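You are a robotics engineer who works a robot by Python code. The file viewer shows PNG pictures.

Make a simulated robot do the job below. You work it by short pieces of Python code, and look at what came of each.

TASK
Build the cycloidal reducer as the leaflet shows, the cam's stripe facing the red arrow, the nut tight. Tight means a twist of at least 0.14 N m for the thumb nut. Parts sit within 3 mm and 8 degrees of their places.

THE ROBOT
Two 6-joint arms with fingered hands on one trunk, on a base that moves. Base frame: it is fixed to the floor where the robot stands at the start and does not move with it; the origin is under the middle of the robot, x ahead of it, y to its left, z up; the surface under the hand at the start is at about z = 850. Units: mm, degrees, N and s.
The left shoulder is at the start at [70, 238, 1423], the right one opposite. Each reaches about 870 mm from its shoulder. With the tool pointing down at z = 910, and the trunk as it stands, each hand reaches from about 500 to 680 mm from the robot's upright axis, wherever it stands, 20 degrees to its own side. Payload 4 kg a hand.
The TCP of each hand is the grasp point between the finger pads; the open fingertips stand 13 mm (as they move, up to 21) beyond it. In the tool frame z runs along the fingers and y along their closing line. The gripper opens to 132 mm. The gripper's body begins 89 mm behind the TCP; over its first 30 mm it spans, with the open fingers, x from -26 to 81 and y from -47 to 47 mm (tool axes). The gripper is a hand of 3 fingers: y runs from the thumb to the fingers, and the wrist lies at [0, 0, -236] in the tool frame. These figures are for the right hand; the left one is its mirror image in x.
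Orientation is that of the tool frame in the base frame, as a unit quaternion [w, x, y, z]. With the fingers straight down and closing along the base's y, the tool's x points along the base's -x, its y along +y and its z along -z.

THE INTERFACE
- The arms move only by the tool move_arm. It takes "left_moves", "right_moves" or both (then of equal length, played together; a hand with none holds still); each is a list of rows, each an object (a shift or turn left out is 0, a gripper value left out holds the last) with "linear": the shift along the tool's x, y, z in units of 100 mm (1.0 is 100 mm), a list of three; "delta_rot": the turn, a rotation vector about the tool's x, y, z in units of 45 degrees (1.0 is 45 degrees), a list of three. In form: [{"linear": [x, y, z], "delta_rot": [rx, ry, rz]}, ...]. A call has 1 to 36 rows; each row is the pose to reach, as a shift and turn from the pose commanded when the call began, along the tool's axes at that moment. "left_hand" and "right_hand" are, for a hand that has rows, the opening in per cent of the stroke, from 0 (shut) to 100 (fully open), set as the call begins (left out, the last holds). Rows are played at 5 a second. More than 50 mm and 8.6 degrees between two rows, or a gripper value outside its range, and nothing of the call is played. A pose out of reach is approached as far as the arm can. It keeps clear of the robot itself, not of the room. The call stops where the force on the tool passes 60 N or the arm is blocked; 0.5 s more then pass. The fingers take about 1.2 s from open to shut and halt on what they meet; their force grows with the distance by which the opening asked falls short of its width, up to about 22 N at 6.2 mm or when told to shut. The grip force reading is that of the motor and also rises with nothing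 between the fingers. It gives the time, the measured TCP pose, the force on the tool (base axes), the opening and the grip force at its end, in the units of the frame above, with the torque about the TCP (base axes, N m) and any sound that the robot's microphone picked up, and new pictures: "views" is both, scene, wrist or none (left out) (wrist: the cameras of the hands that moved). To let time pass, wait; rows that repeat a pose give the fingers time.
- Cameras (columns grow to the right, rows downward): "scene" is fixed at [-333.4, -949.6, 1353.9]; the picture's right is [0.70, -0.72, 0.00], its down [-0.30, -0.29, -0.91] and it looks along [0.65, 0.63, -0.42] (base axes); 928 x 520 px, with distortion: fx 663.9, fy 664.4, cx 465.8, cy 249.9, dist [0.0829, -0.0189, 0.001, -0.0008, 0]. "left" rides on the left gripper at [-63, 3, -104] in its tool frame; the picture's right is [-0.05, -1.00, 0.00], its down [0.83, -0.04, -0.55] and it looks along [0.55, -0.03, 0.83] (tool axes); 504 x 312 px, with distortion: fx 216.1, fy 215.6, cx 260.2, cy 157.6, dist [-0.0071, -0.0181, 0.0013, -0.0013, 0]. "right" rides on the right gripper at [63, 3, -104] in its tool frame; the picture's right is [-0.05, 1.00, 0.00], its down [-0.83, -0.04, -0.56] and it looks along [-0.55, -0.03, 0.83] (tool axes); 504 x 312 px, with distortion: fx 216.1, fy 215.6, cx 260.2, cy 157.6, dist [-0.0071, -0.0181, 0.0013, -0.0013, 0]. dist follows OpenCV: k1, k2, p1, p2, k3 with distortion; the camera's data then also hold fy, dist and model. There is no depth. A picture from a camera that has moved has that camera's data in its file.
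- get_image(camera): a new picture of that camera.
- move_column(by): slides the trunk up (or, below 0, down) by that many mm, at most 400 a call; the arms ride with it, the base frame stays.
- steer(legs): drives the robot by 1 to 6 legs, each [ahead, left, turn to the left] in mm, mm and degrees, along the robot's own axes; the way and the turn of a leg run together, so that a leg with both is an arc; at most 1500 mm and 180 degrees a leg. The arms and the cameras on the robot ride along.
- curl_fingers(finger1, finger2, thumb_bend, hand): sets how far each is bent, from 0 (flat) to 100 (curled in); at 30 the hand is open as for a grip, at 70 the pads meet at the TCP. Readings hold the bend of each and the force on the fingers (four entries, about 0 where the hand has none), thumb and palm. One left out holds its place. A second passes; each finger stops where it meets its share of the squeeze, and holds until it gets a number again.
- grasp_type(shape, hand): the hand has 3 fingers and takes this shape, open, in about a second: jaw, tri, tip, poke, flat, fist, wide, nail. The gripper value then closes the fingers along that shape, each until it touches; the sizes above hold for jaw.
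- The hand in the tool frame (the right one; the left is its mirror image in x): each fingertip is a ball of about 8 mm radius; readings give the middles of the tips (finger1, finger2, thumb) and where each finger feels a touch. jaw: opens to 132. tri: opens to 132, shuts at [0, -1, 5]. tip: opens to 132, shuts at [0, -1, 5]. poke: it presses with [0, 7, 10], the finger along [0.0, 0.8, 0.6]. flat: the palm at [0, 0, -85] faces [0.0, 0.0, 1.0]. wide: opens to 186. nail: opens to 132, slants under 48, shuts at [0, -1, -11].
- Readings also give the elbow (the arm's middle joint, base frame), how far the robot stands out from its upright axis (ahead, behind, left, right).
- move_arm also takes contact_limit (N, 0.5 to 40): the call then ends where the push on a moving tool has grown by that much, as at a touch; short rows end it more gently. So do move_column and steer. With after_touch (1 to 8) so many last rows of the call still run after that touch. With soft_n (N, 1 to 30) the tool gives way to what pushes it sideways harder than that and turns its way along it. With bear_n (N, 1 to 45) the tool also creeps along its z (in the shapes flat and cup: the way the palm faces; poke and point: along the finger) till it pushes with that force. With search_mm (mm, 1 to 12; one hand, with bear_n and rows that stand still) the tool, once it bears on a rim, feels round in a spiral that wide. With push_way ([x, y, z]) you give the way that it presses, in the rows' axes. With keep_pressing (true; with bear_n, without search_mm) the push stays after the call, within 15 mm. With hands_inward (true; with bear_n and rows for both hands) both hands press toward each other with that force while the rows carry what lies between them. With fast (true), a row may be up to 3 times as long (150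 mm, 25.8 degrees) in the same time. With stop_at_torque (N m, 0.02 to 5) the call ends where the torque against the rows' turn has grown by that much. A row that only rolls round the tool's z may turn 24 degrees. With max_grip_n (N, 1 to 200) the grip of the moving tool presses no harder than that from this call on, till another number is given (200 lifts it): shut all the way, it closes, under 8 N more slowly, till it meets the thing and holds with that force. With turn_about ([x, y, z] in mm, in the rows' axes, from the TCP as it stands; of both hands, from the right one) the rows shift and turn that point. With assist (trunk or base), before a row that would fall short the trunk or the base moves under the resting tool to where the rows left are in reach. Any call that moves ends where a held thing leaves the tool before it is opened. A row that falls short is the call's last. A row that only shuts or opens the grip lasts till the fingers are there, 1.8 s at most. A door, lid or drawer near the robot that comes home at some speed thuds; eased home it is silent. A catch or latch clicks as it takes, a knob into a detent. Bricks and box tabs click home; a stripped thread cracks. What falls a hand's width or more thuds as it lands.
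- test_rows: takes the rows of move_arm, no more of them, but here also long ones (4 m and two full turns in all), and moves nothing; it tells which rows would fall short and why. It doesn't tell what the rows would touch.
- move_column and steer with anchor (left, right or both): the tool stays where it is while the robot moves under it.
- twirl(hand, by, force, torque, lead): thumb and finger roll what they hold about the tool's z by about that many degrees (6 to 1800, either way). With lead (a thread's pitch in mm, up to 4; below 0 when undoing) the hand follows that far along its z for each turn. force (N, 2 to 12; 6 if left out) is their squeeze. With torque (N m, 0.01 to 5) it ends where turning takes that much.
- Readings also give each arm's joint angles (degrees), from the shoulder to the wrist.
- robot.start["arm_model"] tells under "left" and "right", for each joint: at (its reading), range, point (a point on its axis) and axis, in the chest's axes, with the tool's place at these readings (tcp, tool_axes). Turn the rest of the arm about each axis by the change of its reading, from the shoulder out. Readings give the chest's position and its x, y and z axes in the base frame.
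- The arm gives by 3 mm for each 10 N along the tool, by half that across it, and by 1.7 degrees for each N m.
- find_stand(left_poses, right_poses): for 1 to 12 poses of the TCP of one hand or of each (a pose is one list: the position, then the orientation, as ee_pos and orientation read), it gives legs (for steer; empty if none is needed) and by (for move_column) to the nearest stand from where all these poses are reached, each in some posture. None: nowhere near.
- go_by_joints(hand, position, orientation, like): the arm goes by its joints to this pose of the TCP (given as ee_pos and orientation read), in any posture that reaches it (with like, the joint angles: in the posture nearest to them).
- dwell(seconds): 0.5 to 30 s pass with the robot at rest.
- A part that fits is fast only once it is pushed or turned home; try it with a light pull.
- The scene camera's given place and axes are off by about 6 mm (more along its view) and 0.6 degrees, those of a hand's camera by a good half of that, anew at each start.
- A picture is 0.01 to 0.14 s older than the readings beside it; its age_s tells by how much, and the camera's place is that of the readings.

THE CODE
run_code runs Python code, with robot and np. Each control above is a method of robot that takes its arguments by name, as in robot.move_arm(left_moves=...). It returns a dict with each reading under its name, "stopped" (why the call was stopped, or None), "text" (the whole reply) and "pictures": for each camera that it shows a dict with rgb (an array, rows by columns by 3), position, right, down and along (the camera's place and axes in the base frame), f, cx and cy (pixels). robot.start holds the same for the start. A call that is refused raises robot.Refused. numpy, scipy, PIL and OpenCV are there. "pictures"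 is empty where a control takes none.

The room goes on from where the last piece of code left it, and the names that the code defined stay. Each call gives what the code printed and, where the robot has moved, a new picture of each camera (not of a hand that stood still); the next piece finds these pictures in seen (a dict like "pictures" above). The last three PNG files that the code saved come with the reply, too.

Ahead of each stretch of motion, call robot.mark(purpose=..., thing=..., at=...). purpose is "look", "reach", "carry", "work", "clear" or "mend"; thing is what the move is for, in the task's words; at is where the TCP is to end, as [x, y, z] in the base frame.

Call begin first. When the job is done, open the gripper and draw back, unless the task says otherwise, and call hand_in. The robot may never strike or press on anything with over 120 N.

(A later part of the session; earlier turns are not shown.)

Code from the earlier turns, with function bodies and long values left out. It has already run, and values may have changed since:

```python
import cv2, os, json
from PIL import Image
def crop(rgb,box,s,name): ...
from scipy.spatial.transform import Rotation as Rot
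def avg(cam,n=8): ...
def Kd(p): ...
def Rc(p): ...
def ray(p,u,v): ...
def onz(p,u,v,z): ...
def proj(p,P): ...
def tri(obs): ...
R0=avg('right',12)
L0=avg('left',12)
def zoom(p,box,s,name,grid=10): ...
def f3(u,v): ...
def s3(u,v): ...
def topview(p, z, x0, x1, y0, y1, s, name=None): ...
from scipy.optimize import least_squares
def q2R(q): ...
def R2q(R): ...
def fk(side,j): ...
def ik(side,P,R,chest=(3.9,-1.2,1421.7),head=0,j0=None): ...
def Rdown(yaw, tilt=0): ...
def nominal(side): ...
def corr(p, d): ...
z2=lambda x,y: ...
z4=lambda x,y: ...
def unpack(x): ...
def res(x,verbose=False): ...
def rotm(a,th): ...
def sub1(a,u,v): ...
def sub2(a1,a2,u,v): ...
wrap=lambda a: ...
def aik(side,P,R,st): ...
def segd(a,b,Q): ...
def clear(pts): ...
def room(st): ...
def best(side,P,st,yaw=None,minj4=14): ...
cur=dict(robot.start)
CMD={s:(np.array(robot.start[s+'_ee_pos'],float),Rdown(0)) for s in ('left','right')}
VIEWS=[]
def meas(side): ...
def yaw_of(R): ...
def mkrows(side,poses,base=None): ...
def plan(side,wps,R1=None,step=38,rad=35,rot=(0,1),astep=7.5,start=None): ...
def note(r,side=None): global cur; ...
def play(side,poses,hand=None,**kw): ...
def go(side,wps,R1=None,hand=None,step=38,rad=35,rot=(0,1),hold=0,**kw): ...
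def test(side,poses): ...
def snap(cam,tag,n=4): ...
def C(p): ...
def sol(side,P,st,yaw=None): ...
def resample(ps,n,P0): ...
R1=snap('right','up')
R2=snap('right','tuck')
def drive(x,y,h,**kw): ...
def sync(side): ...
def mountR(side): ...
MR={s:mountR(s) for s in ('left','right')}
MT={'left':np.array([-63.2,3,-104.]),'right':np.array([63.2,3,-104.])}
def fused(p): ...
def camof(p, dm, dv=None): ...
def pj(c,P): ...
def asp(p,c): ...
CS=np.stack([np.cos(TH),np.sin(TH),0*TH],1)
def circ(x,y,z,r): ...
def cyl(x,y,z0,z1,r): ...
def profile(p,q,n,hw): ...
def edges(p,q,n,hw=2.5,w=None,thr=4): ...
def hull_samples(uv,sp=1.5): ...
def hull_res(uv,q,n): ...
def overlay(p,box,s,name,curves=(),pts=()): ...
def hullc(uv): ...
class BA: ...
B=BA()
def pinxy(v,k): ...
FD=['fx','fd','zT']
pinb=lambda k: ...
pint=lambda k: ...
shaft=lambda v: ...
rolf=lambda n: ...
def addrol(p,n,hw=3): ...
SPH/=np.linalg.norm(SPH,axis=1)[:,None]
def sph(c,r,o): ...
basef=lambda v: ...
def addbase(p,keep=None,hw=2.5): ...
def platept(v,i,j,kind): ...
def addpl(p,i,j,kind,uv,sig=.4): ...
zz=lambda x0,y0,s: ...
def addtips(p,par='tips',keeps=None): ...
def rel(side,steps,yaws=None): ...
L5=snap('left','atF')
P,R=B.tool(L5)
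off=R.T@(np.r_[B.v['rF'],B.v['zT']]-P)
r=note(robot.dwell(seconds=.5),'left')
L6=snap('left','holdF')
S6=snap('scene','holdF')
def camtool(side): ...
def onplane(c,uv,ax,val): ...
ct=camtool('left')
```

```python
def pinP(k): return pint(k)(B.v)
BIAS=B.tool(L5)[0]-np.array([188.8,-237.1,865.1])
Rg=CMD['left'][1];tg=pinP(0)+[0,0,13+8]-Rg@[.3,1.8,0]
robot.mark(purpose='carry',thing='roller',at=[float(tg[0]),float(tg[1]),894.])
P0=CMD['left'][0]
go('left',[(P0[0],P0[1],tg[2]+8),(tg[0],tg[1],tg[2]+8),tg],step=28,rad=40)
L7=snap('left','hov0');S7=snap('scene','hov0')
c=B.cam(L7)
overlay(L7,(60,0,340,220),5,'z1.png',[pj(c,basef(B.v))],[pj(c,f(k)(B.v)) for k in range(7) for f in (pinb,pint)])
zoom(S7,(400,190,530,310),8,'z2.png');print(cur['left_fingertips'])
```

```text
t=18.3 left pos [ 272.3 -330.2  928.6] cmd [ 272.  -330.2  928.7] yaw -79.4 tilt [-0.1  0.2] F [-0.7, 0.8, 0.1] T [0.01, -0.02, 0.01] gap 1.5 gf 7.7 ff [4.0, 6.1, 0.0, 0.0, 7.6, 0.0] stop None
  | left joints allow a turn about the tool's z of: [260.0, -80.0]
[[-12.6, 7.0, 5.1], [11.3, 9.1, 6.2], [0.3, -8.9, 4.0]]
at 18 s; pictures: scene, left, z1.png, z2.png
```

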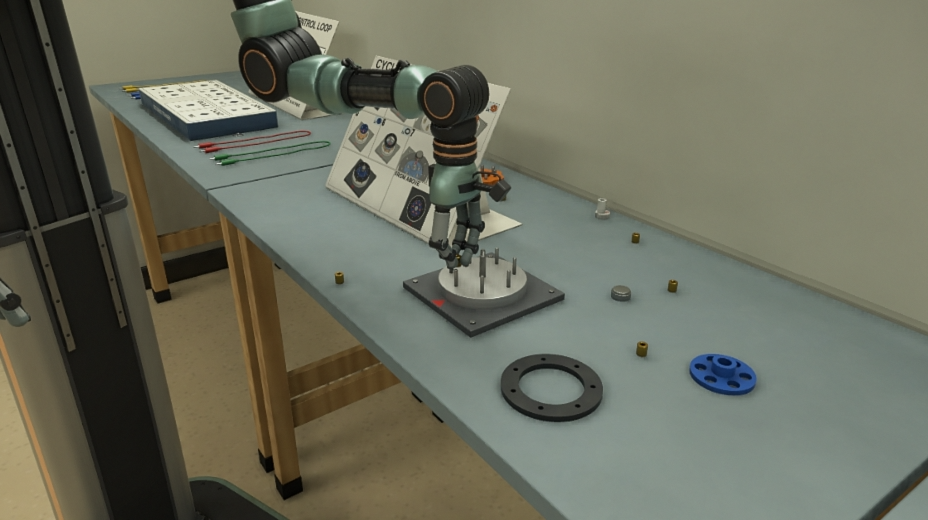

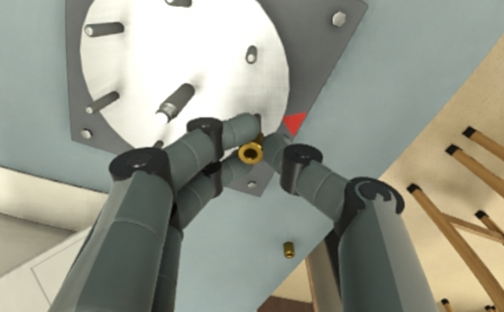

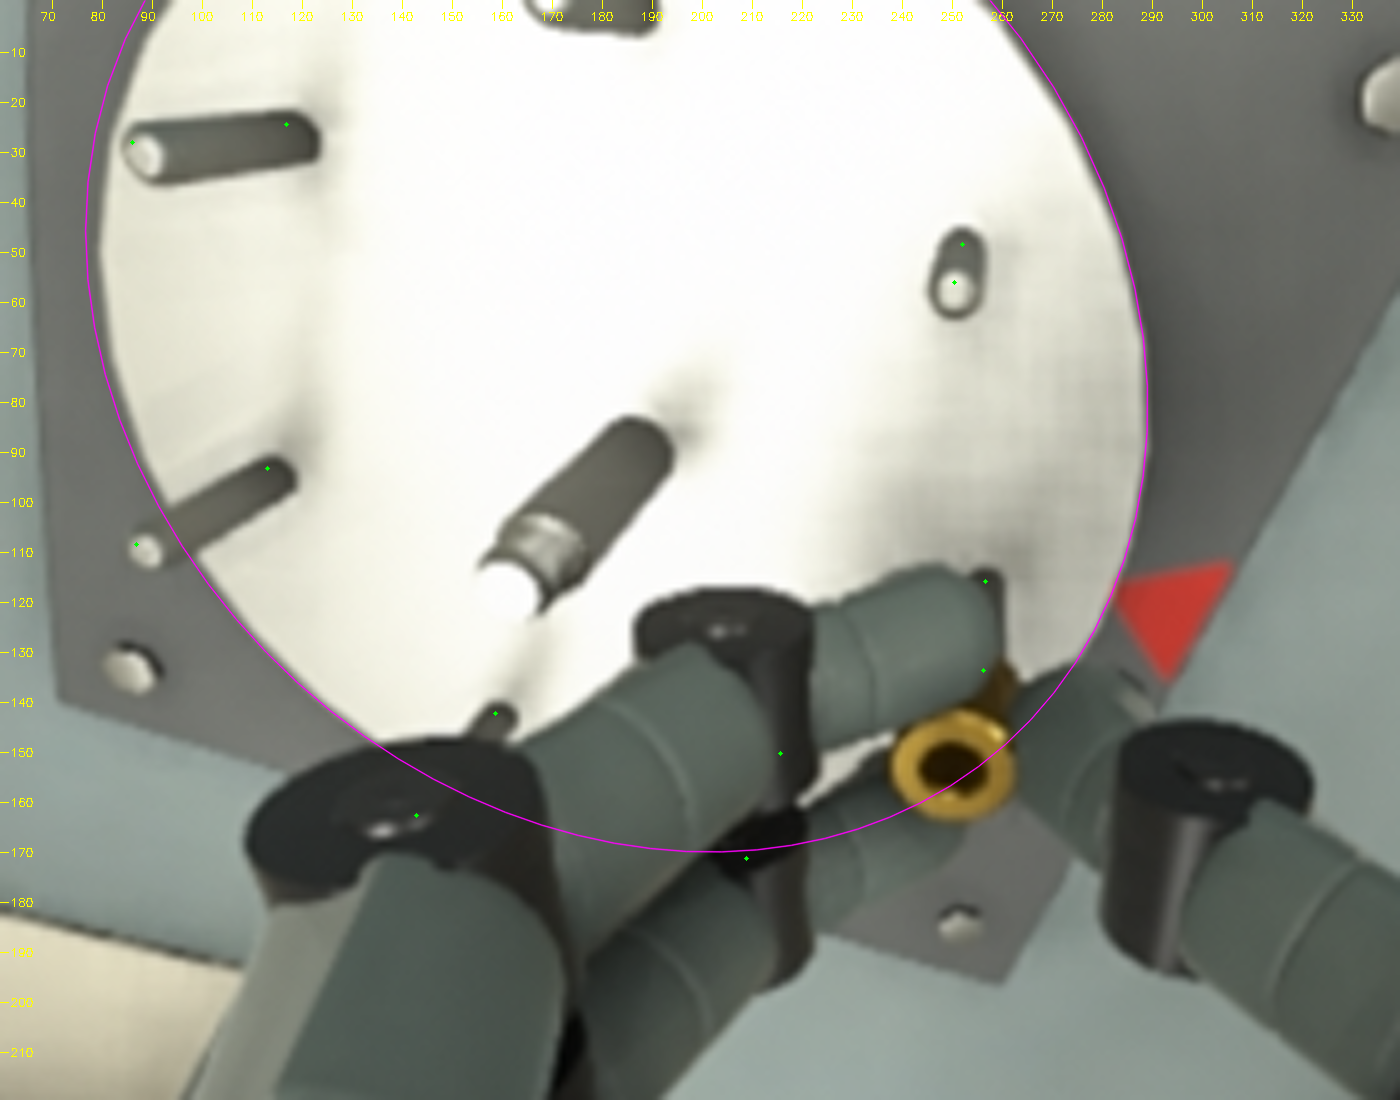

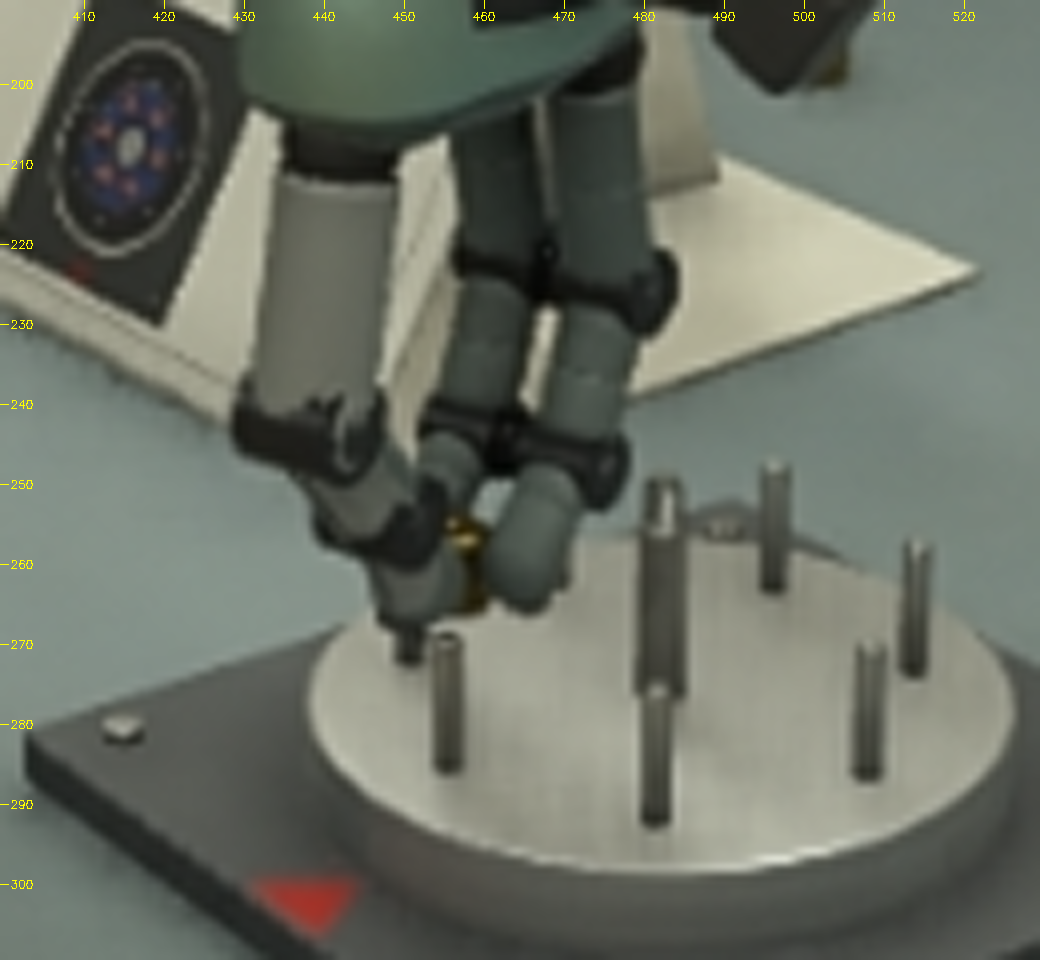

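```python
def fmask(p,marg=2.5):
    if 'mask' in p: return p['mask']
    ct=camtool(p['cam']);m=np.zeros(p['rgb'].shape[:2],np.uint8)
    for i,t in enumerate(p['tips']):
        sg=1 if i<2 else -1;y=abs(t[1]);x=[-12,12,0][i]
        yd=np.interp(y,[8,27,74],[20.5,38,72]);ym=np.interp(y,[8,27,74],[35,45,62] if i<2 else [39,48,64])
        ch=[(np.array([x,t[1],t[2]]),8,0),(np.array([x,sg*yd,t[2]-25]),8.5,12.5),(np.array([x,sg*ym,t[2]-50]),10,13),(np.array([x,sg*(ym-3),-80]),11,10)]
        def blob(c,r,h):
            return np.r_[c+(r+marg)*SPH[:150]] if h==0 else np.concatenate([c+np.c_[np.full(72,s*(h+marg*.5)),(r+marg)*CS[:,:2]] for s in(-1,1)])
        for a,b in zip(ch[:-1],ch[1:]):
            cv2.fillConvexPoly(m,np.round(hullc(pj(ct,np.r_[a[0]+(a[1]+marg)*SPH[:150],b[0]+(b[1]+marg)*SPH[:150]]))).astype(np.int32),1)
        for a in ch[1:3]: cv2.fillConvexPoly(m,np.round(hullc(pj(ct,blob(*a)))).astype(np.int32),1)
    p['mask']=m;return m
def inmask(m,q):
    i=np.clip(np.round(q[:,1]).astype(int),0,m.shape[0]-1);j=np.clip(np.round(q[:,0]).astype(int),0,m.shape[1]-1);return m[i,j]>0
def paint(p,pts3,m,dil=2,c=None):
    t=np.zeros_like(m);cv2.fillConvexPoly(t,np.round(hullc(pj(c or B.cam(p),pts3))).astype(np.int32),1)
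    return m|cv2.dilate(t,np.ones((2*dil+1,2*dil+1),np.uint8))
B.par('sr',4.9,1)
pinf=lambda k:(lambda v:np.r_[cyl(*pinxy(v,k),v['zT'][0]+v['fd'][1],v['zT'][0]+v['fd'][2]-1,v['fd'][5]),circ(*pinxy(v,k),v['zT'][0]+v['fd'][2],v['fd'][5]-1)])
shf=lambda v:cyl(*v['fx'][:2],v['zT'][0]+v['fd'][1],v['zT'][0]+v['fd'][3]-11,v['sr'][0])
seatf=lambda k:(lambda v:cyl(*pinxy(v,k),v['zT'][0]+v['fd'][1],v['zT'][0]+v['fd'][1]+v['rol'][1],v['rol'][0]))
def hullb(p,name,deps,f,sgn,hw,w,thr,keep,sig=.25,sp=2):
    bn='b'+B.vi(p)
    if bn not in B.v: B.par(bn,0,.35)
    q,n=hull_samples(pj(B.cam(p),f(B.v)),sp);e,ok=edges(p,q,n,hw,w,thr);ok&=keep(q,n);e=e[ok];n=n[ok]
    B.obs=[o for o in B.obs if not(o[0] is p and o[1]==name)]
    if len(e)>3:
        sg=sig*max(1,np.sqrt(len(e)/12));B.add(p,name,deps+[bn],lambda v,c:(hull_res(pj(c,f(v)),e,n)-sgn*v[bn][0])/sg)
    return e
def addfix(p,filled=(),hw=3,extra=None,sh=True):
    c=B.cam(p);m=fmask(p).copy();v=B.v
    if extra is not None: m=paint(p,extra,m,3)
    inb=np.zeros_like(m);cv2.fillConvexPoly(inb,np.round(hullc(pj(c,basef(v)))).astype(np.int32),1);inb=cv2.erode(inb,np.ones((7,7),np.uint8))
    objs={k:(np.r_[pinf(k)(v),seatf(k)(v)] if k in filled else pinf(k)(v)) for k in range(7)};objs['s']=cyl(*v['fx'][:2],v['zT'][0]+v['fd'][1],v['zT'][0]+v['fd'][3],5)
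    def others(k):
        mm=m
        for j,o in objs.items():
            if j!=k: mm=paint(p,o,mm,3,c)
        return mm
    E=[];mm=others(None)
    E.append(hullb(p,'base',FD,basef,1,hw,(.33,.33,.33),8,lambda q,n:~inmask(mm,q),sp=3))
    for k in range(7):
        mm=others(k)
        if k in filled: mm=paint(p,seatf(k)(v),mm,3,c)
        top=pj(c,pint(k)(v));rr=v['fd'][5]*216/np.linalg.norm(pint(k)(v)-c[0])
        E.append(hullb(p,'pin%d'%k,FD,pinf(k),-1,hw,(-.33,-.33,-.33),10,lambda q,n:~inmask(mm,q)&inmask(inb,q)&(np.linalg.norm(q-top,axis=1)>rr*1.6),sp=1.5))
    if sh:
        mm=others('s');top=pj(c,np.r_[v['fx'][:2],v['zT']+v['fd'][3]-11]);rr=5*216/np.linalg.norm(shaft(v)-c[0])
        E.append(hullb(p,'shaft',FD+['sr'],shf,-1,hw,(-.33,-.33,-.33),10,lambda q,n:~inmask(mm,q)&inmask(inb,q)&(np.linalg.norm(q-top,axis=1)>rr*1.7)))
    return np.concatenate(E)
z=zz(60,0,5)
for k,uv in [(1,(954,291)),(3,(145,157)),(4,(146,551))]: B.pt(L7,'t%d'%k,FD,pint(k),z(*uv),.4)
B.pt(L7,'sh',FD,shaft,z(508,591),.7)
addpl(L7,-1,1,'s',z(130,672),.6);addpl(L7,-1,1,'c',z(58,699),.6);addpl(L7,-1,-1,'s',z(0,0)) if False else None
addpl(L7,1,-1,'s',z(959,925),.6);addpl(L7,1,-1,'c',z(1003,984),.6);addpl(L7,1,1,'s',(339,19),.7)
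B.solve()
for rep in range(3):
    E=addfix(L7)
    for p in(R0,R1,R2): addfix(p,hw=2)
    addrol(L7,'E');B.solve(show=2 if rep==2 else False)
B.show('m_left','m_right','zT','fx','fd','sr',B.vi(L7),'b'+B.vi(L7))
c=B.cam(L7);cs=[x[:,0].astype(float) for x in cv2.findContours(fmask(L7),0,1)[0]]
overlay(L7,(60,0,340,220),5,'z1.png',[pj(c,basef(B.v))]+[hullc(pj(c,pinf(k)(B.v))) for k in range(7)]+cs,[E])
```

```text
resid ('scene', 'start') b0 9.9 2
  resid ('scene', 'start') t0 12.3 2
  resid ('right', 'start') t0 4.2 2
  resid ('scene', 'start') b1 9.7 2
  resid ('scene', 'start') t1 12.2 2
  resid ('right', 'start') t1 4.4 2
  resid ('scene', 'start') b2 8.4 2
  resid ('scene', 'start') t2 10.7 2
  resid ('right', 'start') t2 2.9 2
  resid ('scene', 'start') b3 6.5 2
  resid ('scene', 'start') t3 8.9 2
  resid ('right', 'start') t3 2.4 2
  resid ('scene', 'start') b4 6.4 2
  resid ('scene', 'start') t4 8.6 2
  resid ('scene', 'start') b5 7.4 2
  resid ('scene', 'start') t5 9.7 2
  resid ('right', 'start') t5 3.6 2
  resid ('scene', 'start') b6 9.1 2
  resid ('scene', 'start') t6 11.4 2
  resid ('right', 'start') t6 4.8 2
  resid ('scene', 'start') sh 8.3 2
  resid ('right', 'start') sh 3.6 2
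  resid ('scene', 'start') tip508 3.7 2
  resid ('scene', 'start') tip601 7.5 2
  resid ('right', 'tuck') s11 26.3 2
  resid ('right', 'tuck') c11 26.3 2
  resid ('right', 'tuck') s1-1 25.1 2
  resid ('right', 'tuck') c1-1 8.9 2
  resid ('right', 'tuck') s-11 10.3 2
  resid ('right', 'tuck') c-11 25.8 2
  resid ('right', 'tuck') s-1-1 10.8 2
  resid ('right', 'tuck') c-1-1 22.1 2
  resid ('scene', 'start') s11 6.0 2
  resid ('scene', 'start') c11 31.1 2
  resid ('scene', 'start') s1-1 12.6 2
  resid ('scene', 'start') c1-1 29.0 2
  resid ('scene', 'start') s-11 14.7 2
  resid ('scene', 'start') c-11 33.3 2
  resid ('right', 'start') s-11 23.6 2
  resid ('right', 'start') c-11 27.8 2
  resid ('left', 'alpha') s1-1 6.9 2
  resid ('left', 'preF') s1-1 8.7 2
  resid ('right', 'tuck') t0 3.4 2
  resid ('right', 'tuck') t1 2.3 2
  resid ('right', 'tuck') t2 2.2 2
  resid ('right', 'tuck') t3 2.5 2
  resid ('right', 'tuck') t4 2.9 2
  resid ('right', 'tuck') t5 3.6 2
  resid ('right', 'tuck') t6 4.0 2
  resid ('scene', 'alpha') tip2 3.6 2
  resid ('scene', 'preF') tip2 2.7 2
  resid ('scene', 'tuck') rB 2.9 24
  resid ('scene', 'tuck') rC 2.6 20
  resid ('scene', 'tuck') rD 3.9 17
  resid ('scene', 'tuck') rE 8.9 23
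  resid ('scene', 'tuck') rF 6.5 24
  resid ('right', 'start') rB 2.1 23
  resid ('right', 'start') rD 3.1 22
  resid ('right', 'up') rB 3.2 20
  resid ('right', 'tuck') rC 3.0 17
  resid ('left', 'start') rD 2.6 28
  resid ('left', 'up') rD 3.3 24
  resid ('left', 'alpha') rE 3.6 28
  resid ('left', 'preF') rE 3.5 40
  resid ('left', 'preF') rF 2.1 49
  resid ('left', 'atF') rE 5.5 51
  resid ('left', 'atF') rF 2.0 65
  resid ('left', 'atF') touch 3.7 1
  resid ('left', 'hov0') t1 45.0 2
  resid ('left', 'hov0') t3 63.8 2
  resid ('left', 'hov0') t4 47.0 2
  resid ('left', 'hov0') sh 12.9 2
  resid ('left', 'hov0') s-11 187.4 2
  resid ('left', 'hov0') c-11 120.9 2
  resid ('left', 'hov0') s1-1 14.6 2
  resid ('left', 'hov0') c1-1 37.0 2
  resid ('left', 'hov0') s11 51.4 2
  resid ('left', 'hov0') base 6.3 27
  resid ('left', 'hov0') shaft 3.4 11
  resid ('right', 'start') pin2 2.4 13
  resid ('right', 'tuck') pin0 2.6 7
  resid ('right', 'tuck') pin4 2.3 11
  resid ('right', 'tuck') pin5 2.2 9
  resid ('right', 'tuck') pin6 2.5 8
  resid ('left', 'hov0') rE 5.3 19
m_left [ 9.38 -9.59  4.95  3.7   3.53 -4.4 ] +- [0.39 0.35 0.61 0.09 0.09 0.12]
m_right [ 7.28 -4.56  8.02 -0.42 -2.04  2.89] +- [0.73 0.71 0.69 0.07 0.09 0.09]
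zT [851.79] +- [0.46]
fx [ 318.63 -328.44  174.91] +- [0.46 0.57 0.09]
fd [49.26 21.02 43.35 62.67 66.28  2.04] +- [0.11 0.34 0.35 0.52 0.19 0.1 ]
sr [3.87] +- [0.11]
v18 [-9.12  1.71 -1.41  0.43  0.41 -1.12] +- [0.34 0.37 0.38 0.06 0.07 0.06]
bv18 [0.35] +- [0.18]
at 18 s; pictures: z1.png
```

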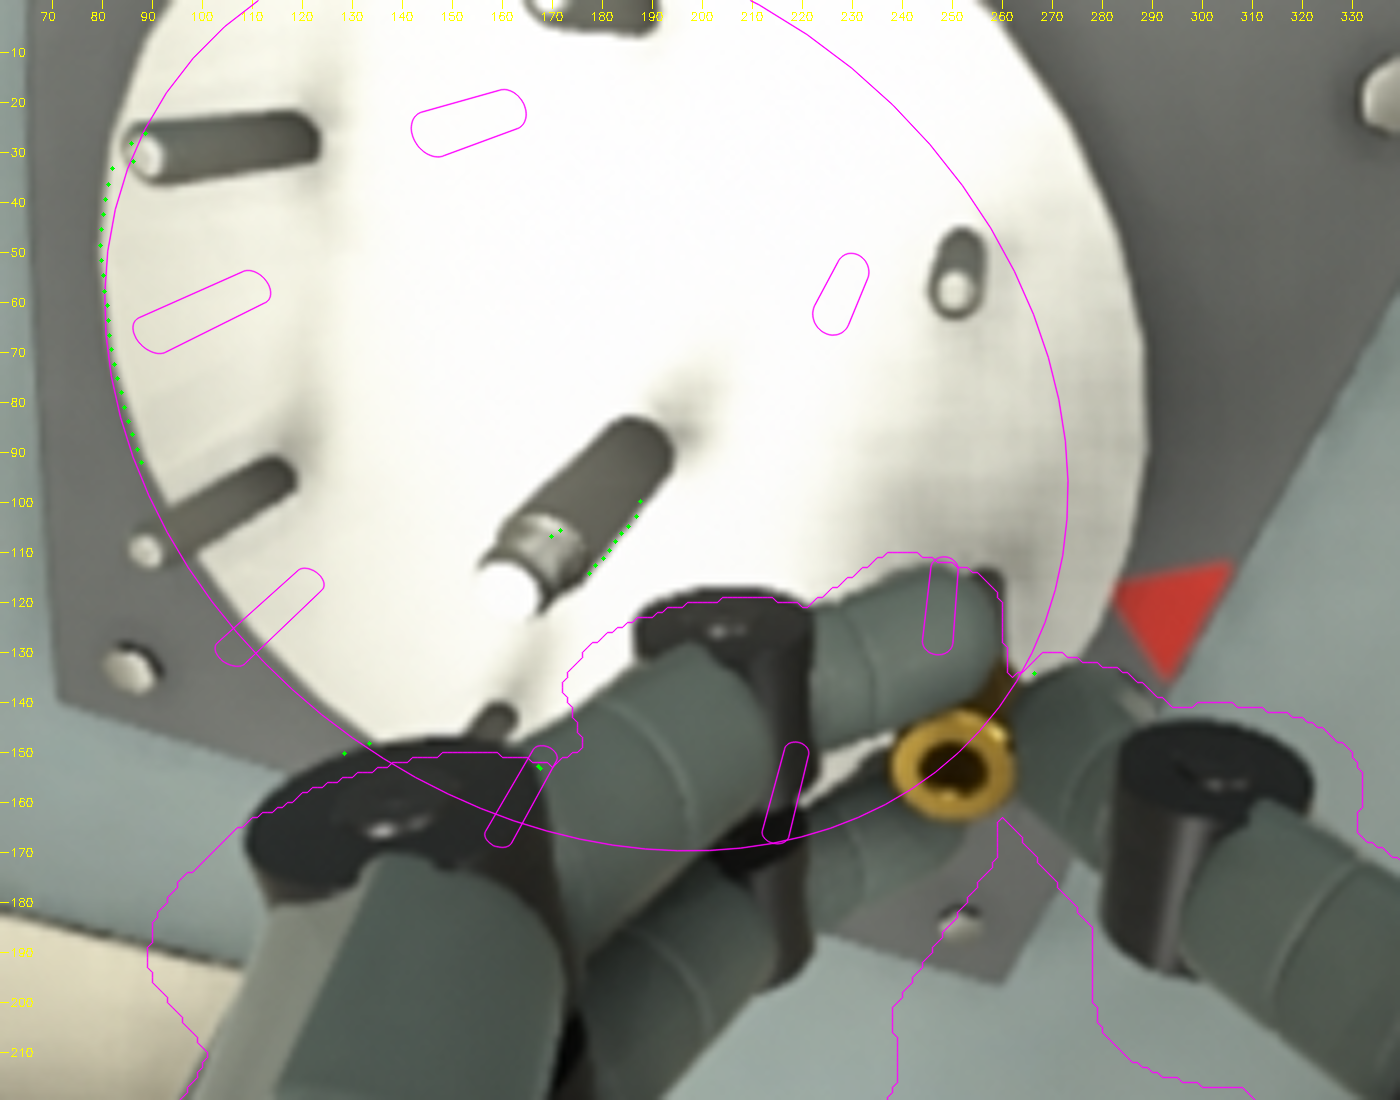

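```python
import inspect
B.obs=[o for o in B.obs if not(o[0] is L7 and o[1] not in('t1','t3','t4','sh','s1-1','c1-1','s11')) and not o[1].startswith(('pin','shaft','base'))]
addpl(L7,-1,-1,'s',z(130,672),.6);addpl(L7,-1,-1,'c',z(58,699),.6)
B.v['m_left'][:]=[.79,-2.34,7.57,.25,-.13,-.14];B.v['m_right'][:]=[-.09,2.67,-5.98,-.41,-.08,-.11];B.v['fx'][:]=[322.8,-337.8,170.85];B.v['fd'][:]=[50.1,29.4,56.6,75,67.8,2.7];B.v['sr'][:]=4.9
for n in B.v:
    if n[0]=='v' or n.startswith('bv'): B.v[n][:]=0
for p in VIEWS: p.pop('mask',None)
B.solve(it=15)
for rep in range(3):
    E=addfix(L7)
    for p in(R0,R1,R2): addfix(p,hw=2)
    addrol(L7,'E');B.solve(show=2 if rep==2 else False)
B.show('m_scene','m_left','m_right','zT','fx','fd','sr','pl','rol',B.vi(L7),'b'+B.vi(L7))
c=B.cam(L7);cs=[x[:,0].astype(float) for x in cv2.findContours(fmask(L7),0,1)[0]]
overlay(L7,(60,0,340,220),5,'z1.png',[pj(c,basef(B.v))]+[hullc(pj(c,pinf(k)(B.v))) for k in range(7)]+cs,[E])
```

```text
resid ('right', 'up') rB 2.1 20
  resid ('left', 'start') rD 3.0 28
  resid ('left', 'up') rD 3.5 24
  resid ('left', 'atF') rE 2.5 51
  resid ('left', 'hov0') rE 2.5 30
m_scene [ 0.6  -0.63 -6.05  0.89  0.37  0.11] +- [1.53 1.21 1.93 0.06 0.08 0.04]
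m_left [ 1.17 -1.99  7.37  0.12  0.05 -0.08] +- [0.36 0.33 0.56 0.08 0.07 0.1 ]
m_right [ 0.73  0.73 -3.95 -0.1  -0.19 -0.04] +- [0.69 0.7  0.67 0.07 0.08 0.08]
zT [850.92] +- [0.44]
fx [ 323.32 -337.02  170.98] +- [0.45 0.52 0.08]
fd [49.95 29.33 56.35 74.61 67.2   2.97] +- [0.1  0.3  0.31 0.47 0.17 0.08]
sr [4.93] +- [0.09]
pl [75.04 10.21  2.96 89.25] +- [0.18 0.45 0.48 0.28]
rol [ 6.81 13.89] +- [0.03 0.13]
v18 [ 0.37 -0.51  0.01 -0.04 -0.08  0.01] +- [0.34 0.36 0.38 0.06 0.06 0.06]
bv18 [0.22] +- [0.17]
at 18 s; pictures: z1.png
```

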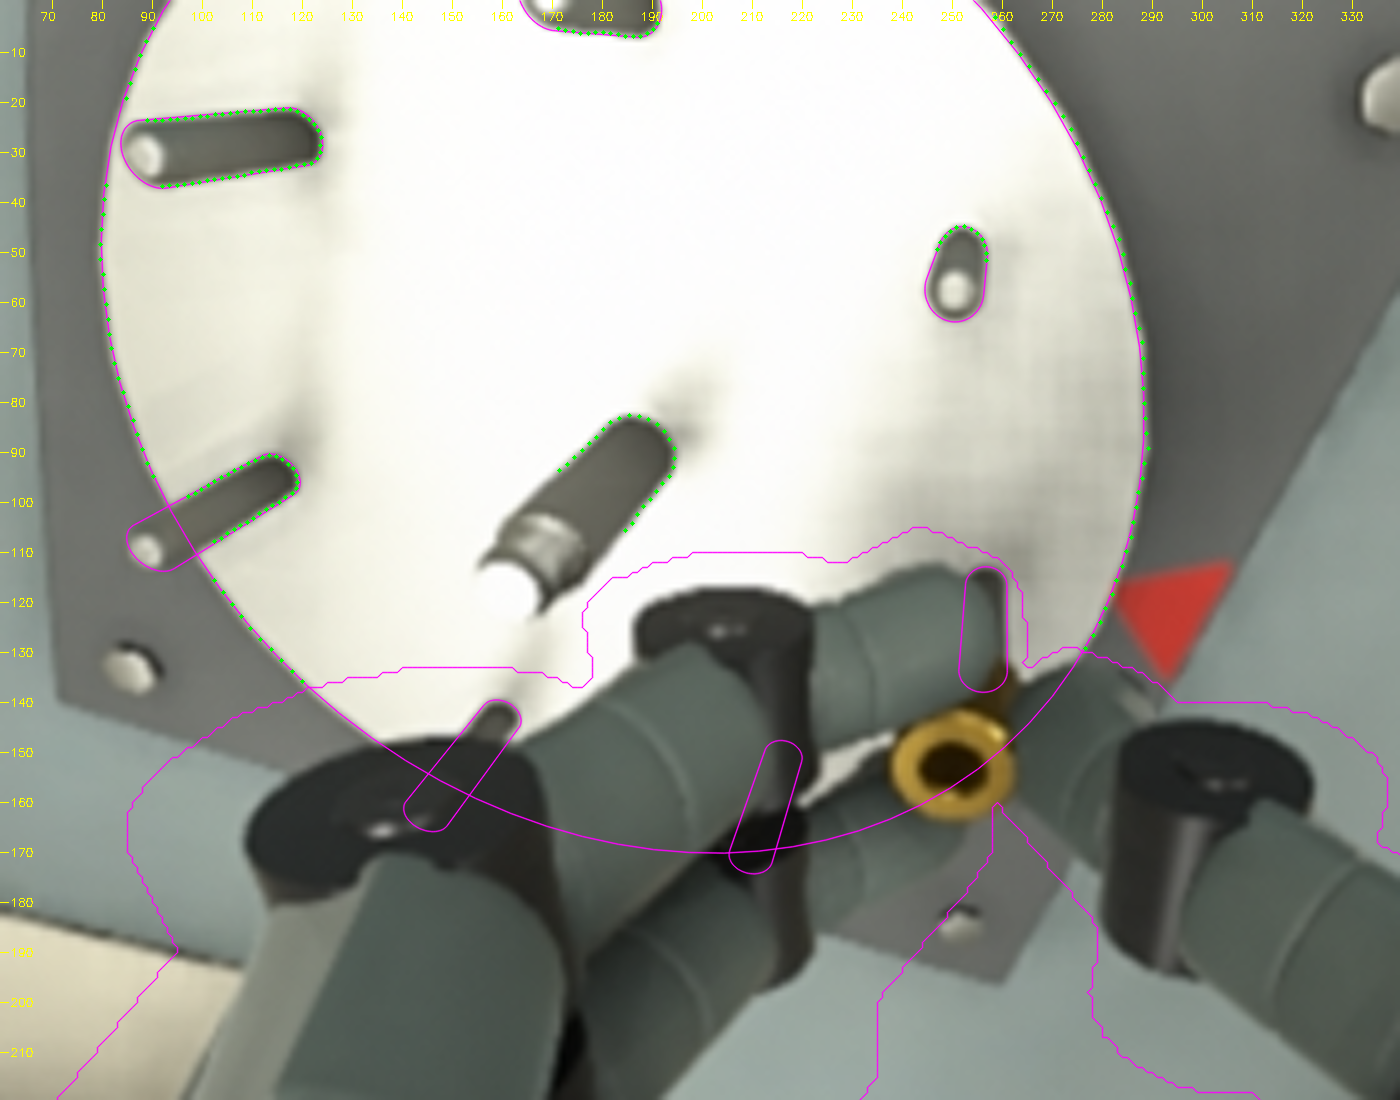

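```python
def heldcyl(x,zt,r,h):
    # x: top centre xy, bottom centre xy (tool frame)
    ax=np.array([x[2]-x[0],x[3]-x[1],h]);ax/=np.linalg.norm(ax);e1=np.cross([0,1,0],ax);e1/=np.linalg.norm(e1);e2=np.cross(ax,e1)
    ring=r*(np.outer(CS[:,0],e1)+np.outer(CS[:,1],e2));return np.r_[x[0],x[1],zt]+ring,np.r_[x[2],x[3],zt+h]+ring
def fit_held(p,zt=-.6,show='z1.png'):
    ct=camtool('left');f=p['f32'];y=f[...,0]-f[...,2]
    m=np.zeros(y.shape,np.uint8);m[120:180,225:280]=(y[120:180,225:280]>55)
    n,lab,st,cen=cv2.connectedComponentsWithStats(m);i=1+st[1:,4].argmax();pts=np.argwhere(lab==i)[:,::-1]
    c0=np.array([(pts[:,0].min()+pts[:,0].max())/2,pts[:,1].max()-10.5]);t=onplane(ct,c0,2,zt);x=np.r_[t[:2],t[:2],6.8]
    for rep in range(3):
        top,bot=heldcyl(x,zt,x[4],13)
        q,n=hull_samples(pj(ct,top),1.2);e,ok=edges(p,q,n,2.5,(.7,.1,-.6),3);ok&=n[:,1]>-.35;e1,n1=e[ok],n[ok]
        q,n=hull_samples(pj(ct,np.r_[top,bot]),1.2);e,ok=edges(p,q,n,2.5,None,2);cy=pj(ct,top).mean(0)
        ok&=(n[:,0]>.55)&(q[:,1]<cy[1]-9);e2,n2=e[ok],n[ok]
        def r_(x):
            top,bot=heldcyl(x,zt,x[4],13)
            return np.r_[hull_res(pj(ct,top),e1,n1)/.3,hull_res(pj(ct,np.r_[top,bot]),e2,n2)/.6,(x[2]-x[0])/.35,(x[3]-x[1])/.5,(x[4]-6.8)/.15]
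        x=least_squares(r_,x,loss='soft_l1').x
    top,bot=heldcyl(x,zt,x[4],13)
    if show: overlay(p,(225,110,285,175),12,show,[pj(ct,top),pj(ct,bot)],[e1,e2] if len(e2) else [e1])
    return x
print(fit_held(L6,show='z2.png').round(2));h=fit_held(L7);print(h.round(2))
P,R=B.tool(L7);print('pin in tool',R.T@(pinP(0)-P))
```

```text
[1.3  1.88 0.42 1.84 6.49]
[1.32 3.98 0.36 2.98 6.53]
pin in tool [ 0.98523141  1.07428501 20.81667041]
at 18 s; pictures: z2.png, z1.png
```

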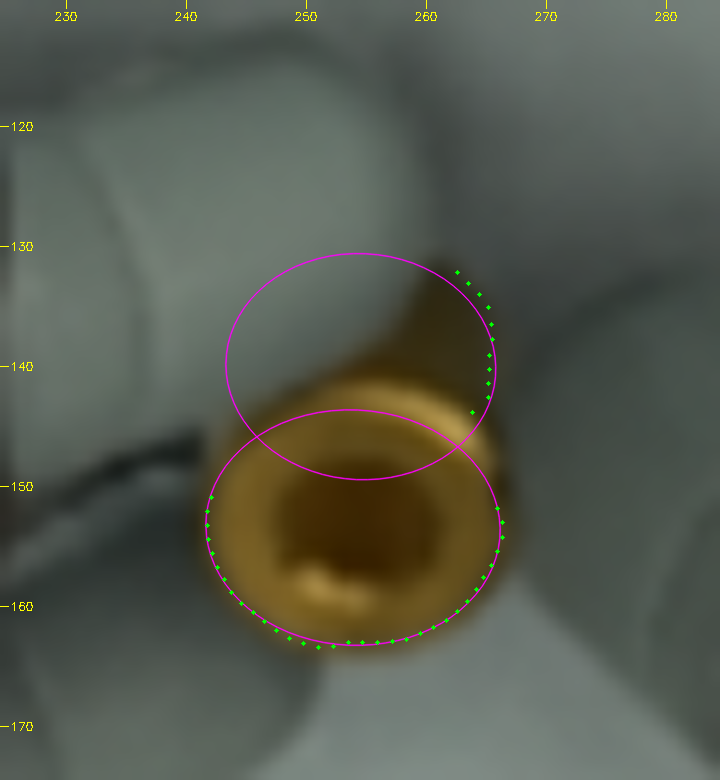

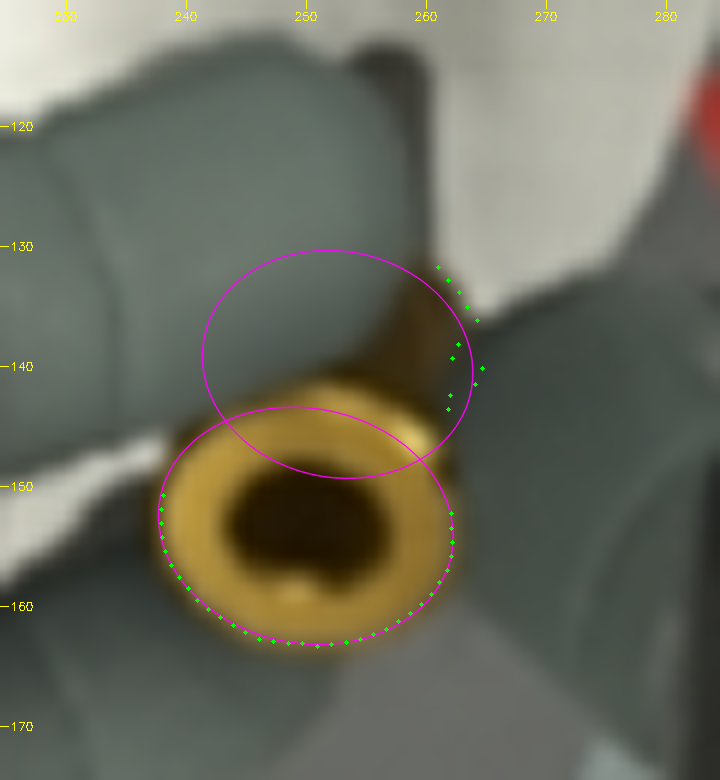

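```python
def insert(p,k,bot,lim=4,left=.8):
    P,R=B.tool(p);o=R.T@(pinP(k)-P);gap=o[2]-13.4
    d=R@np.array([o[0]-bot[0],o[1]-bot[1],0]);d[2]=0;tot=gap+B.v['fd'][2]-B.v['fd'][1]-left
    zs=[gap*.3,gap*.65,gap-.5,gap+1,gap+2.5,gap+4.5,gap+7.5,gap+11.5,gap+16,gap+20,tot-3,tot-1,tot]
    print('corr',d.round(2),'gap',round(gap,1))
    return play('left',rel('left',[d*min(1,(i+1)/2)-[0,0,z] for i,z in enumerate(zs)]),contact_limit=lim)
robot.mark(purpose='carry',thing='roller',at=[float(x) for x in pinb(0)(B.v)+[0,0,14]])
r=insert(L7,0,(.8,3.2));print(cur['left_fingertips'])
L8=snap('left','in0',2);S8=snap('scene','in0',2)
zoom(L8,(180,80,340,210),7,'z1.png');zoom(S8,(400,210,530,320),8,'z2.png')
```

```text
corr [-2.12 -0.21  0.  ] gap 7.4
t=21.2 left pos [ 270.3 -330.7  893.9] cmd [ 269.9 -330.4  895.1] yaw -79.4 tilt [-0.   0.3] F [0.9, -0.9, 0.7] T [-0.01, -0.02, 0.0] gap 2.0 gf 7.8 ff [7.6, 7.0, 0.0, 0.1, 6.5, 0.1] stop None
  | left joints allow a turn about the tool's z of: [260.0, -80.0]
[[-12.6, 7.0, 5.1], [11.9, 8.8, 4.9], [0.3, -8.9, 4.0]]
at 21 s; pictures: scene, left, z1.png, z2.png
```

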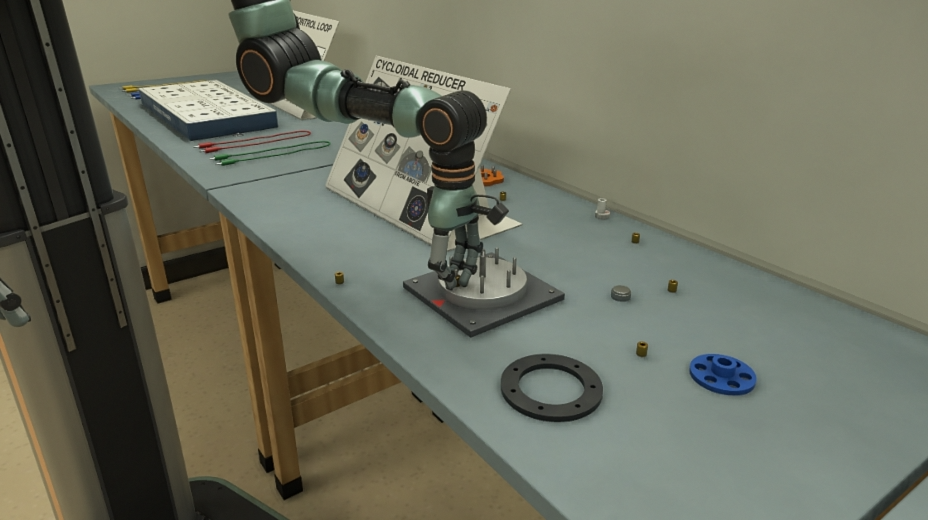

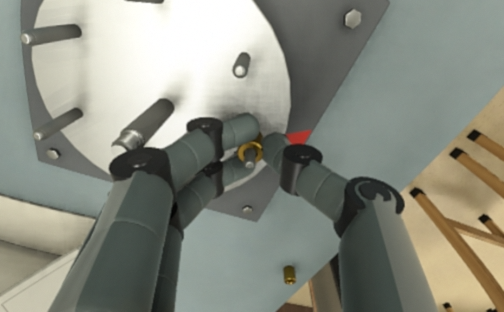

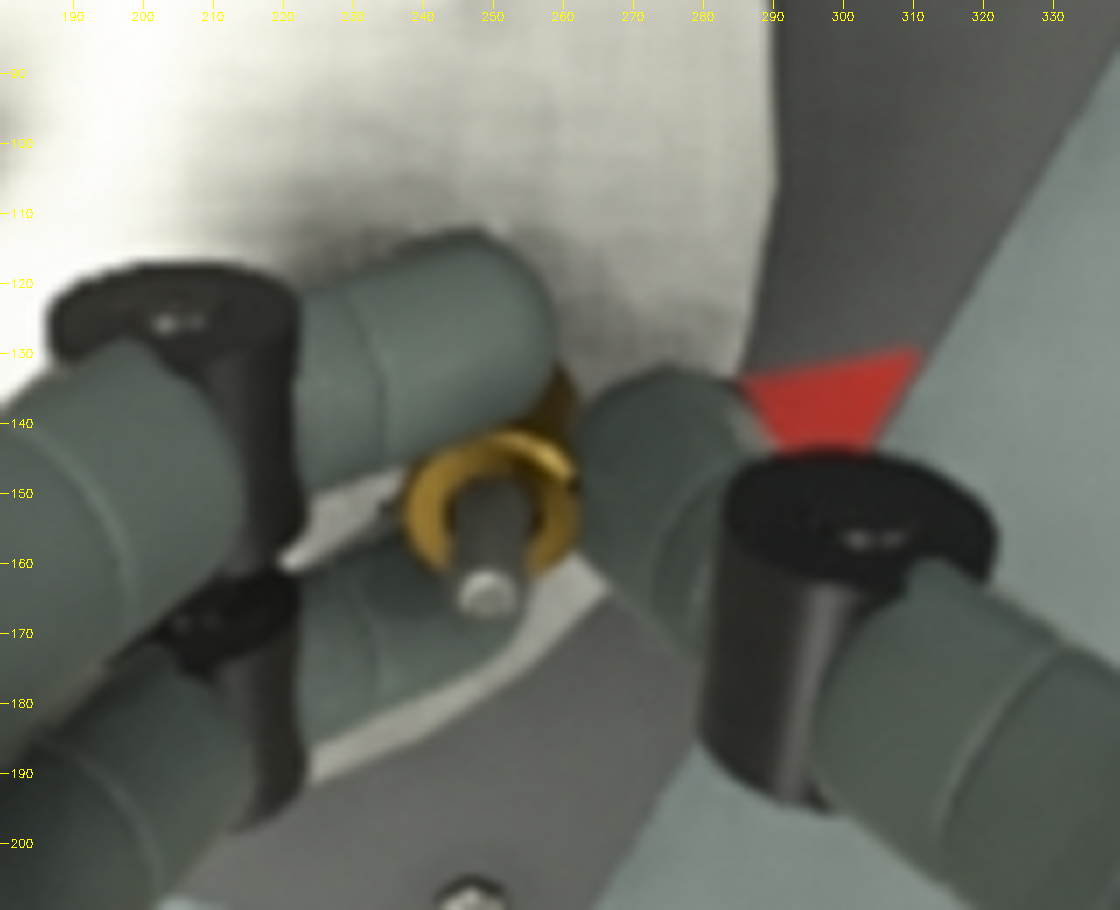

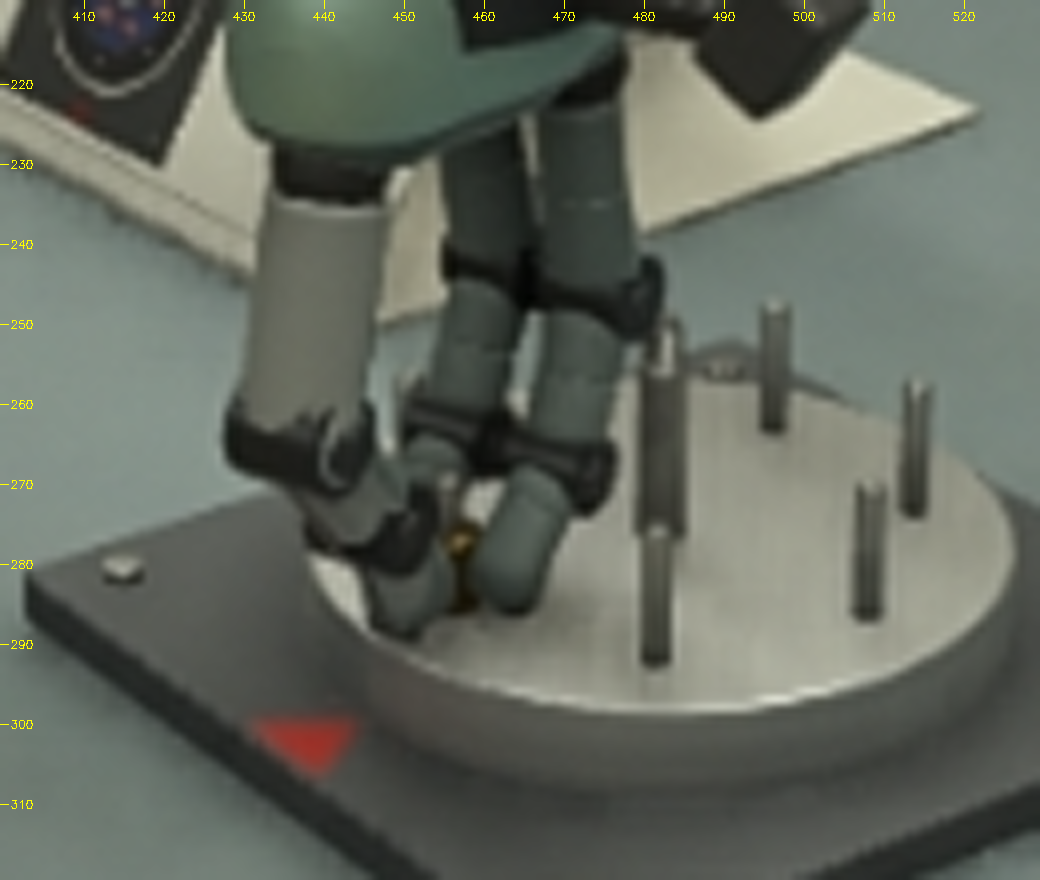

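```python
def hand_caps(gap):
    y=8+gap/2;out=[]
    for i,x in enumerate((-12,12,0)):
        sg=1 if i<2 else -1;zt=5.2 if i<2 else 4
        yd=np.interp(y,[8,27,74],[20.5,38,72]);ym=np.interp(y,[8,27,74],[35,45,62] if i<2 else [39,48,64])
        ch=np.array([[x,sg*y,zt],[x,sg*yd,zt-25],[x,sg*ym,zt-50],[x,sg*(ym-3),-80]])
        for a,b,r in zip(ch[:-1],ch[1:],(8,8.7,10)): out+=[np.r_[a+(b-a)*t,r] for t in np.linspace(0,1,9)]
    return np.array(out)
def fix_clear(P,R,gap,skip=()):
    H=hand_caps(gap);W=H[:,:3]@R.T+P;v=B.v;best=1e9
    cs=[(pinxy(v,k),3,v['fd'][2]) for k in range(7) if k not in skip]+[(pinxy(v,k),7,v['fd'][1]+14) for k in range(7) if k not in skip]+[(v['fx'][:2],5,v['fd'][3])]
    for xy,r,h in cs:
        best=min(best,(np.hypot(np.maximum(np.linalg.norm(W[:,:2]-xy,axis=1)-r,0),np.maximum(W[:,2]-v['zT'][0]-h,0))-H[:,3]).min())
    return best
for k in range(7): print(k,[round(fix_clear(pinb(k)(B.v)+[0,0,13.5]-Rdown(y)@[.8,3.5,0],Rdown(y),18.5,(k,))) for y in range(-140,-19,10)])
def leave_to(wps,R1=None,hand=14,up=42,step=36):
    P0,R0_=CMD['left'];ps=plan('left',[P0+[0,0,up+22]]+wps,R1,step,rad=22,rot=(.2,1))
    return play('left',[(P0,R0_)]+ps,hand)
def pre_pose(n,R,h=48): return np.r_[B.v['r'+n],B.v['zT']+h]-R@[.5,2.5,0]
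tg=pre_pose('E',CMD['left'][1])
robot.mark(purpose='reach',thing='roller',at=[float(tg[0]),float(tg[1]),864.5])
leave_to([(tg[0],tg[1],945),tg],up=30)
L9=snap('left','preE');S9=snap('scene','preE')
for rep in range(2): addrol(L9,'E',3.5);B.solve()
overlay(L9,(200,70,320,190),7,'z1.png',[hullc(pj(B.cam(L9),rolf('E')(B.v)))]);overlay(S9,(420,230,530,310),9,'z2.png',[hullc(pj(B.cam(S9),seatf(0)(B.v)))])
P,R=B.tool(L9);print(R.T@(np.r_[B.v['rE'],B.v['zT']]-P))
```

```text
0 [5, 5, 3, 4, 7, 5, 2, 3, 5, 6, 9, 9, 6]
1 [5, 6, 8, 10, 7, 5, 5, 3, 3, 7, 5, 2, 3]
2 [9, 6, 3, 2, 4, 6, 5, 7, 11, 7, 5, 5, 3]
3 [1, -3, -2, 2, 9, 10, 6, 3, 2, 4, 6, 5, 7]
4 [2, 3, 7, 10, 9, 2, -2, -3, 2, 8, 10, 7, 3]
5 [10, 8, 6, 5, 4, 2, 3, 6, 10, 10, 3, -2, -3]
6 [4, 2, 3, 5, 6, 9, 9, 6, 5, 5, 2, 3, 6]
t=24.4 left pos [ 186.  -149.1  895.5] cmd [ 187.9 -150.1  898.9] yaw -79.4 tilt [-0.   0.3] F [-0.6, 0.3, -1.0] T [-0.01, 0.0, 0.01] gap 19.5 gf 0.2 ff [0.0, 0.1, 0.0, 0.1, 0.1, 0.0] stop None
  | left joints allow a turn about the tool's z of: [260.0, -80.0]
[-1.80635983  2.66829911 44.64141582]
at 24 s; pictures: scene, left, z1.png, z2.png
```

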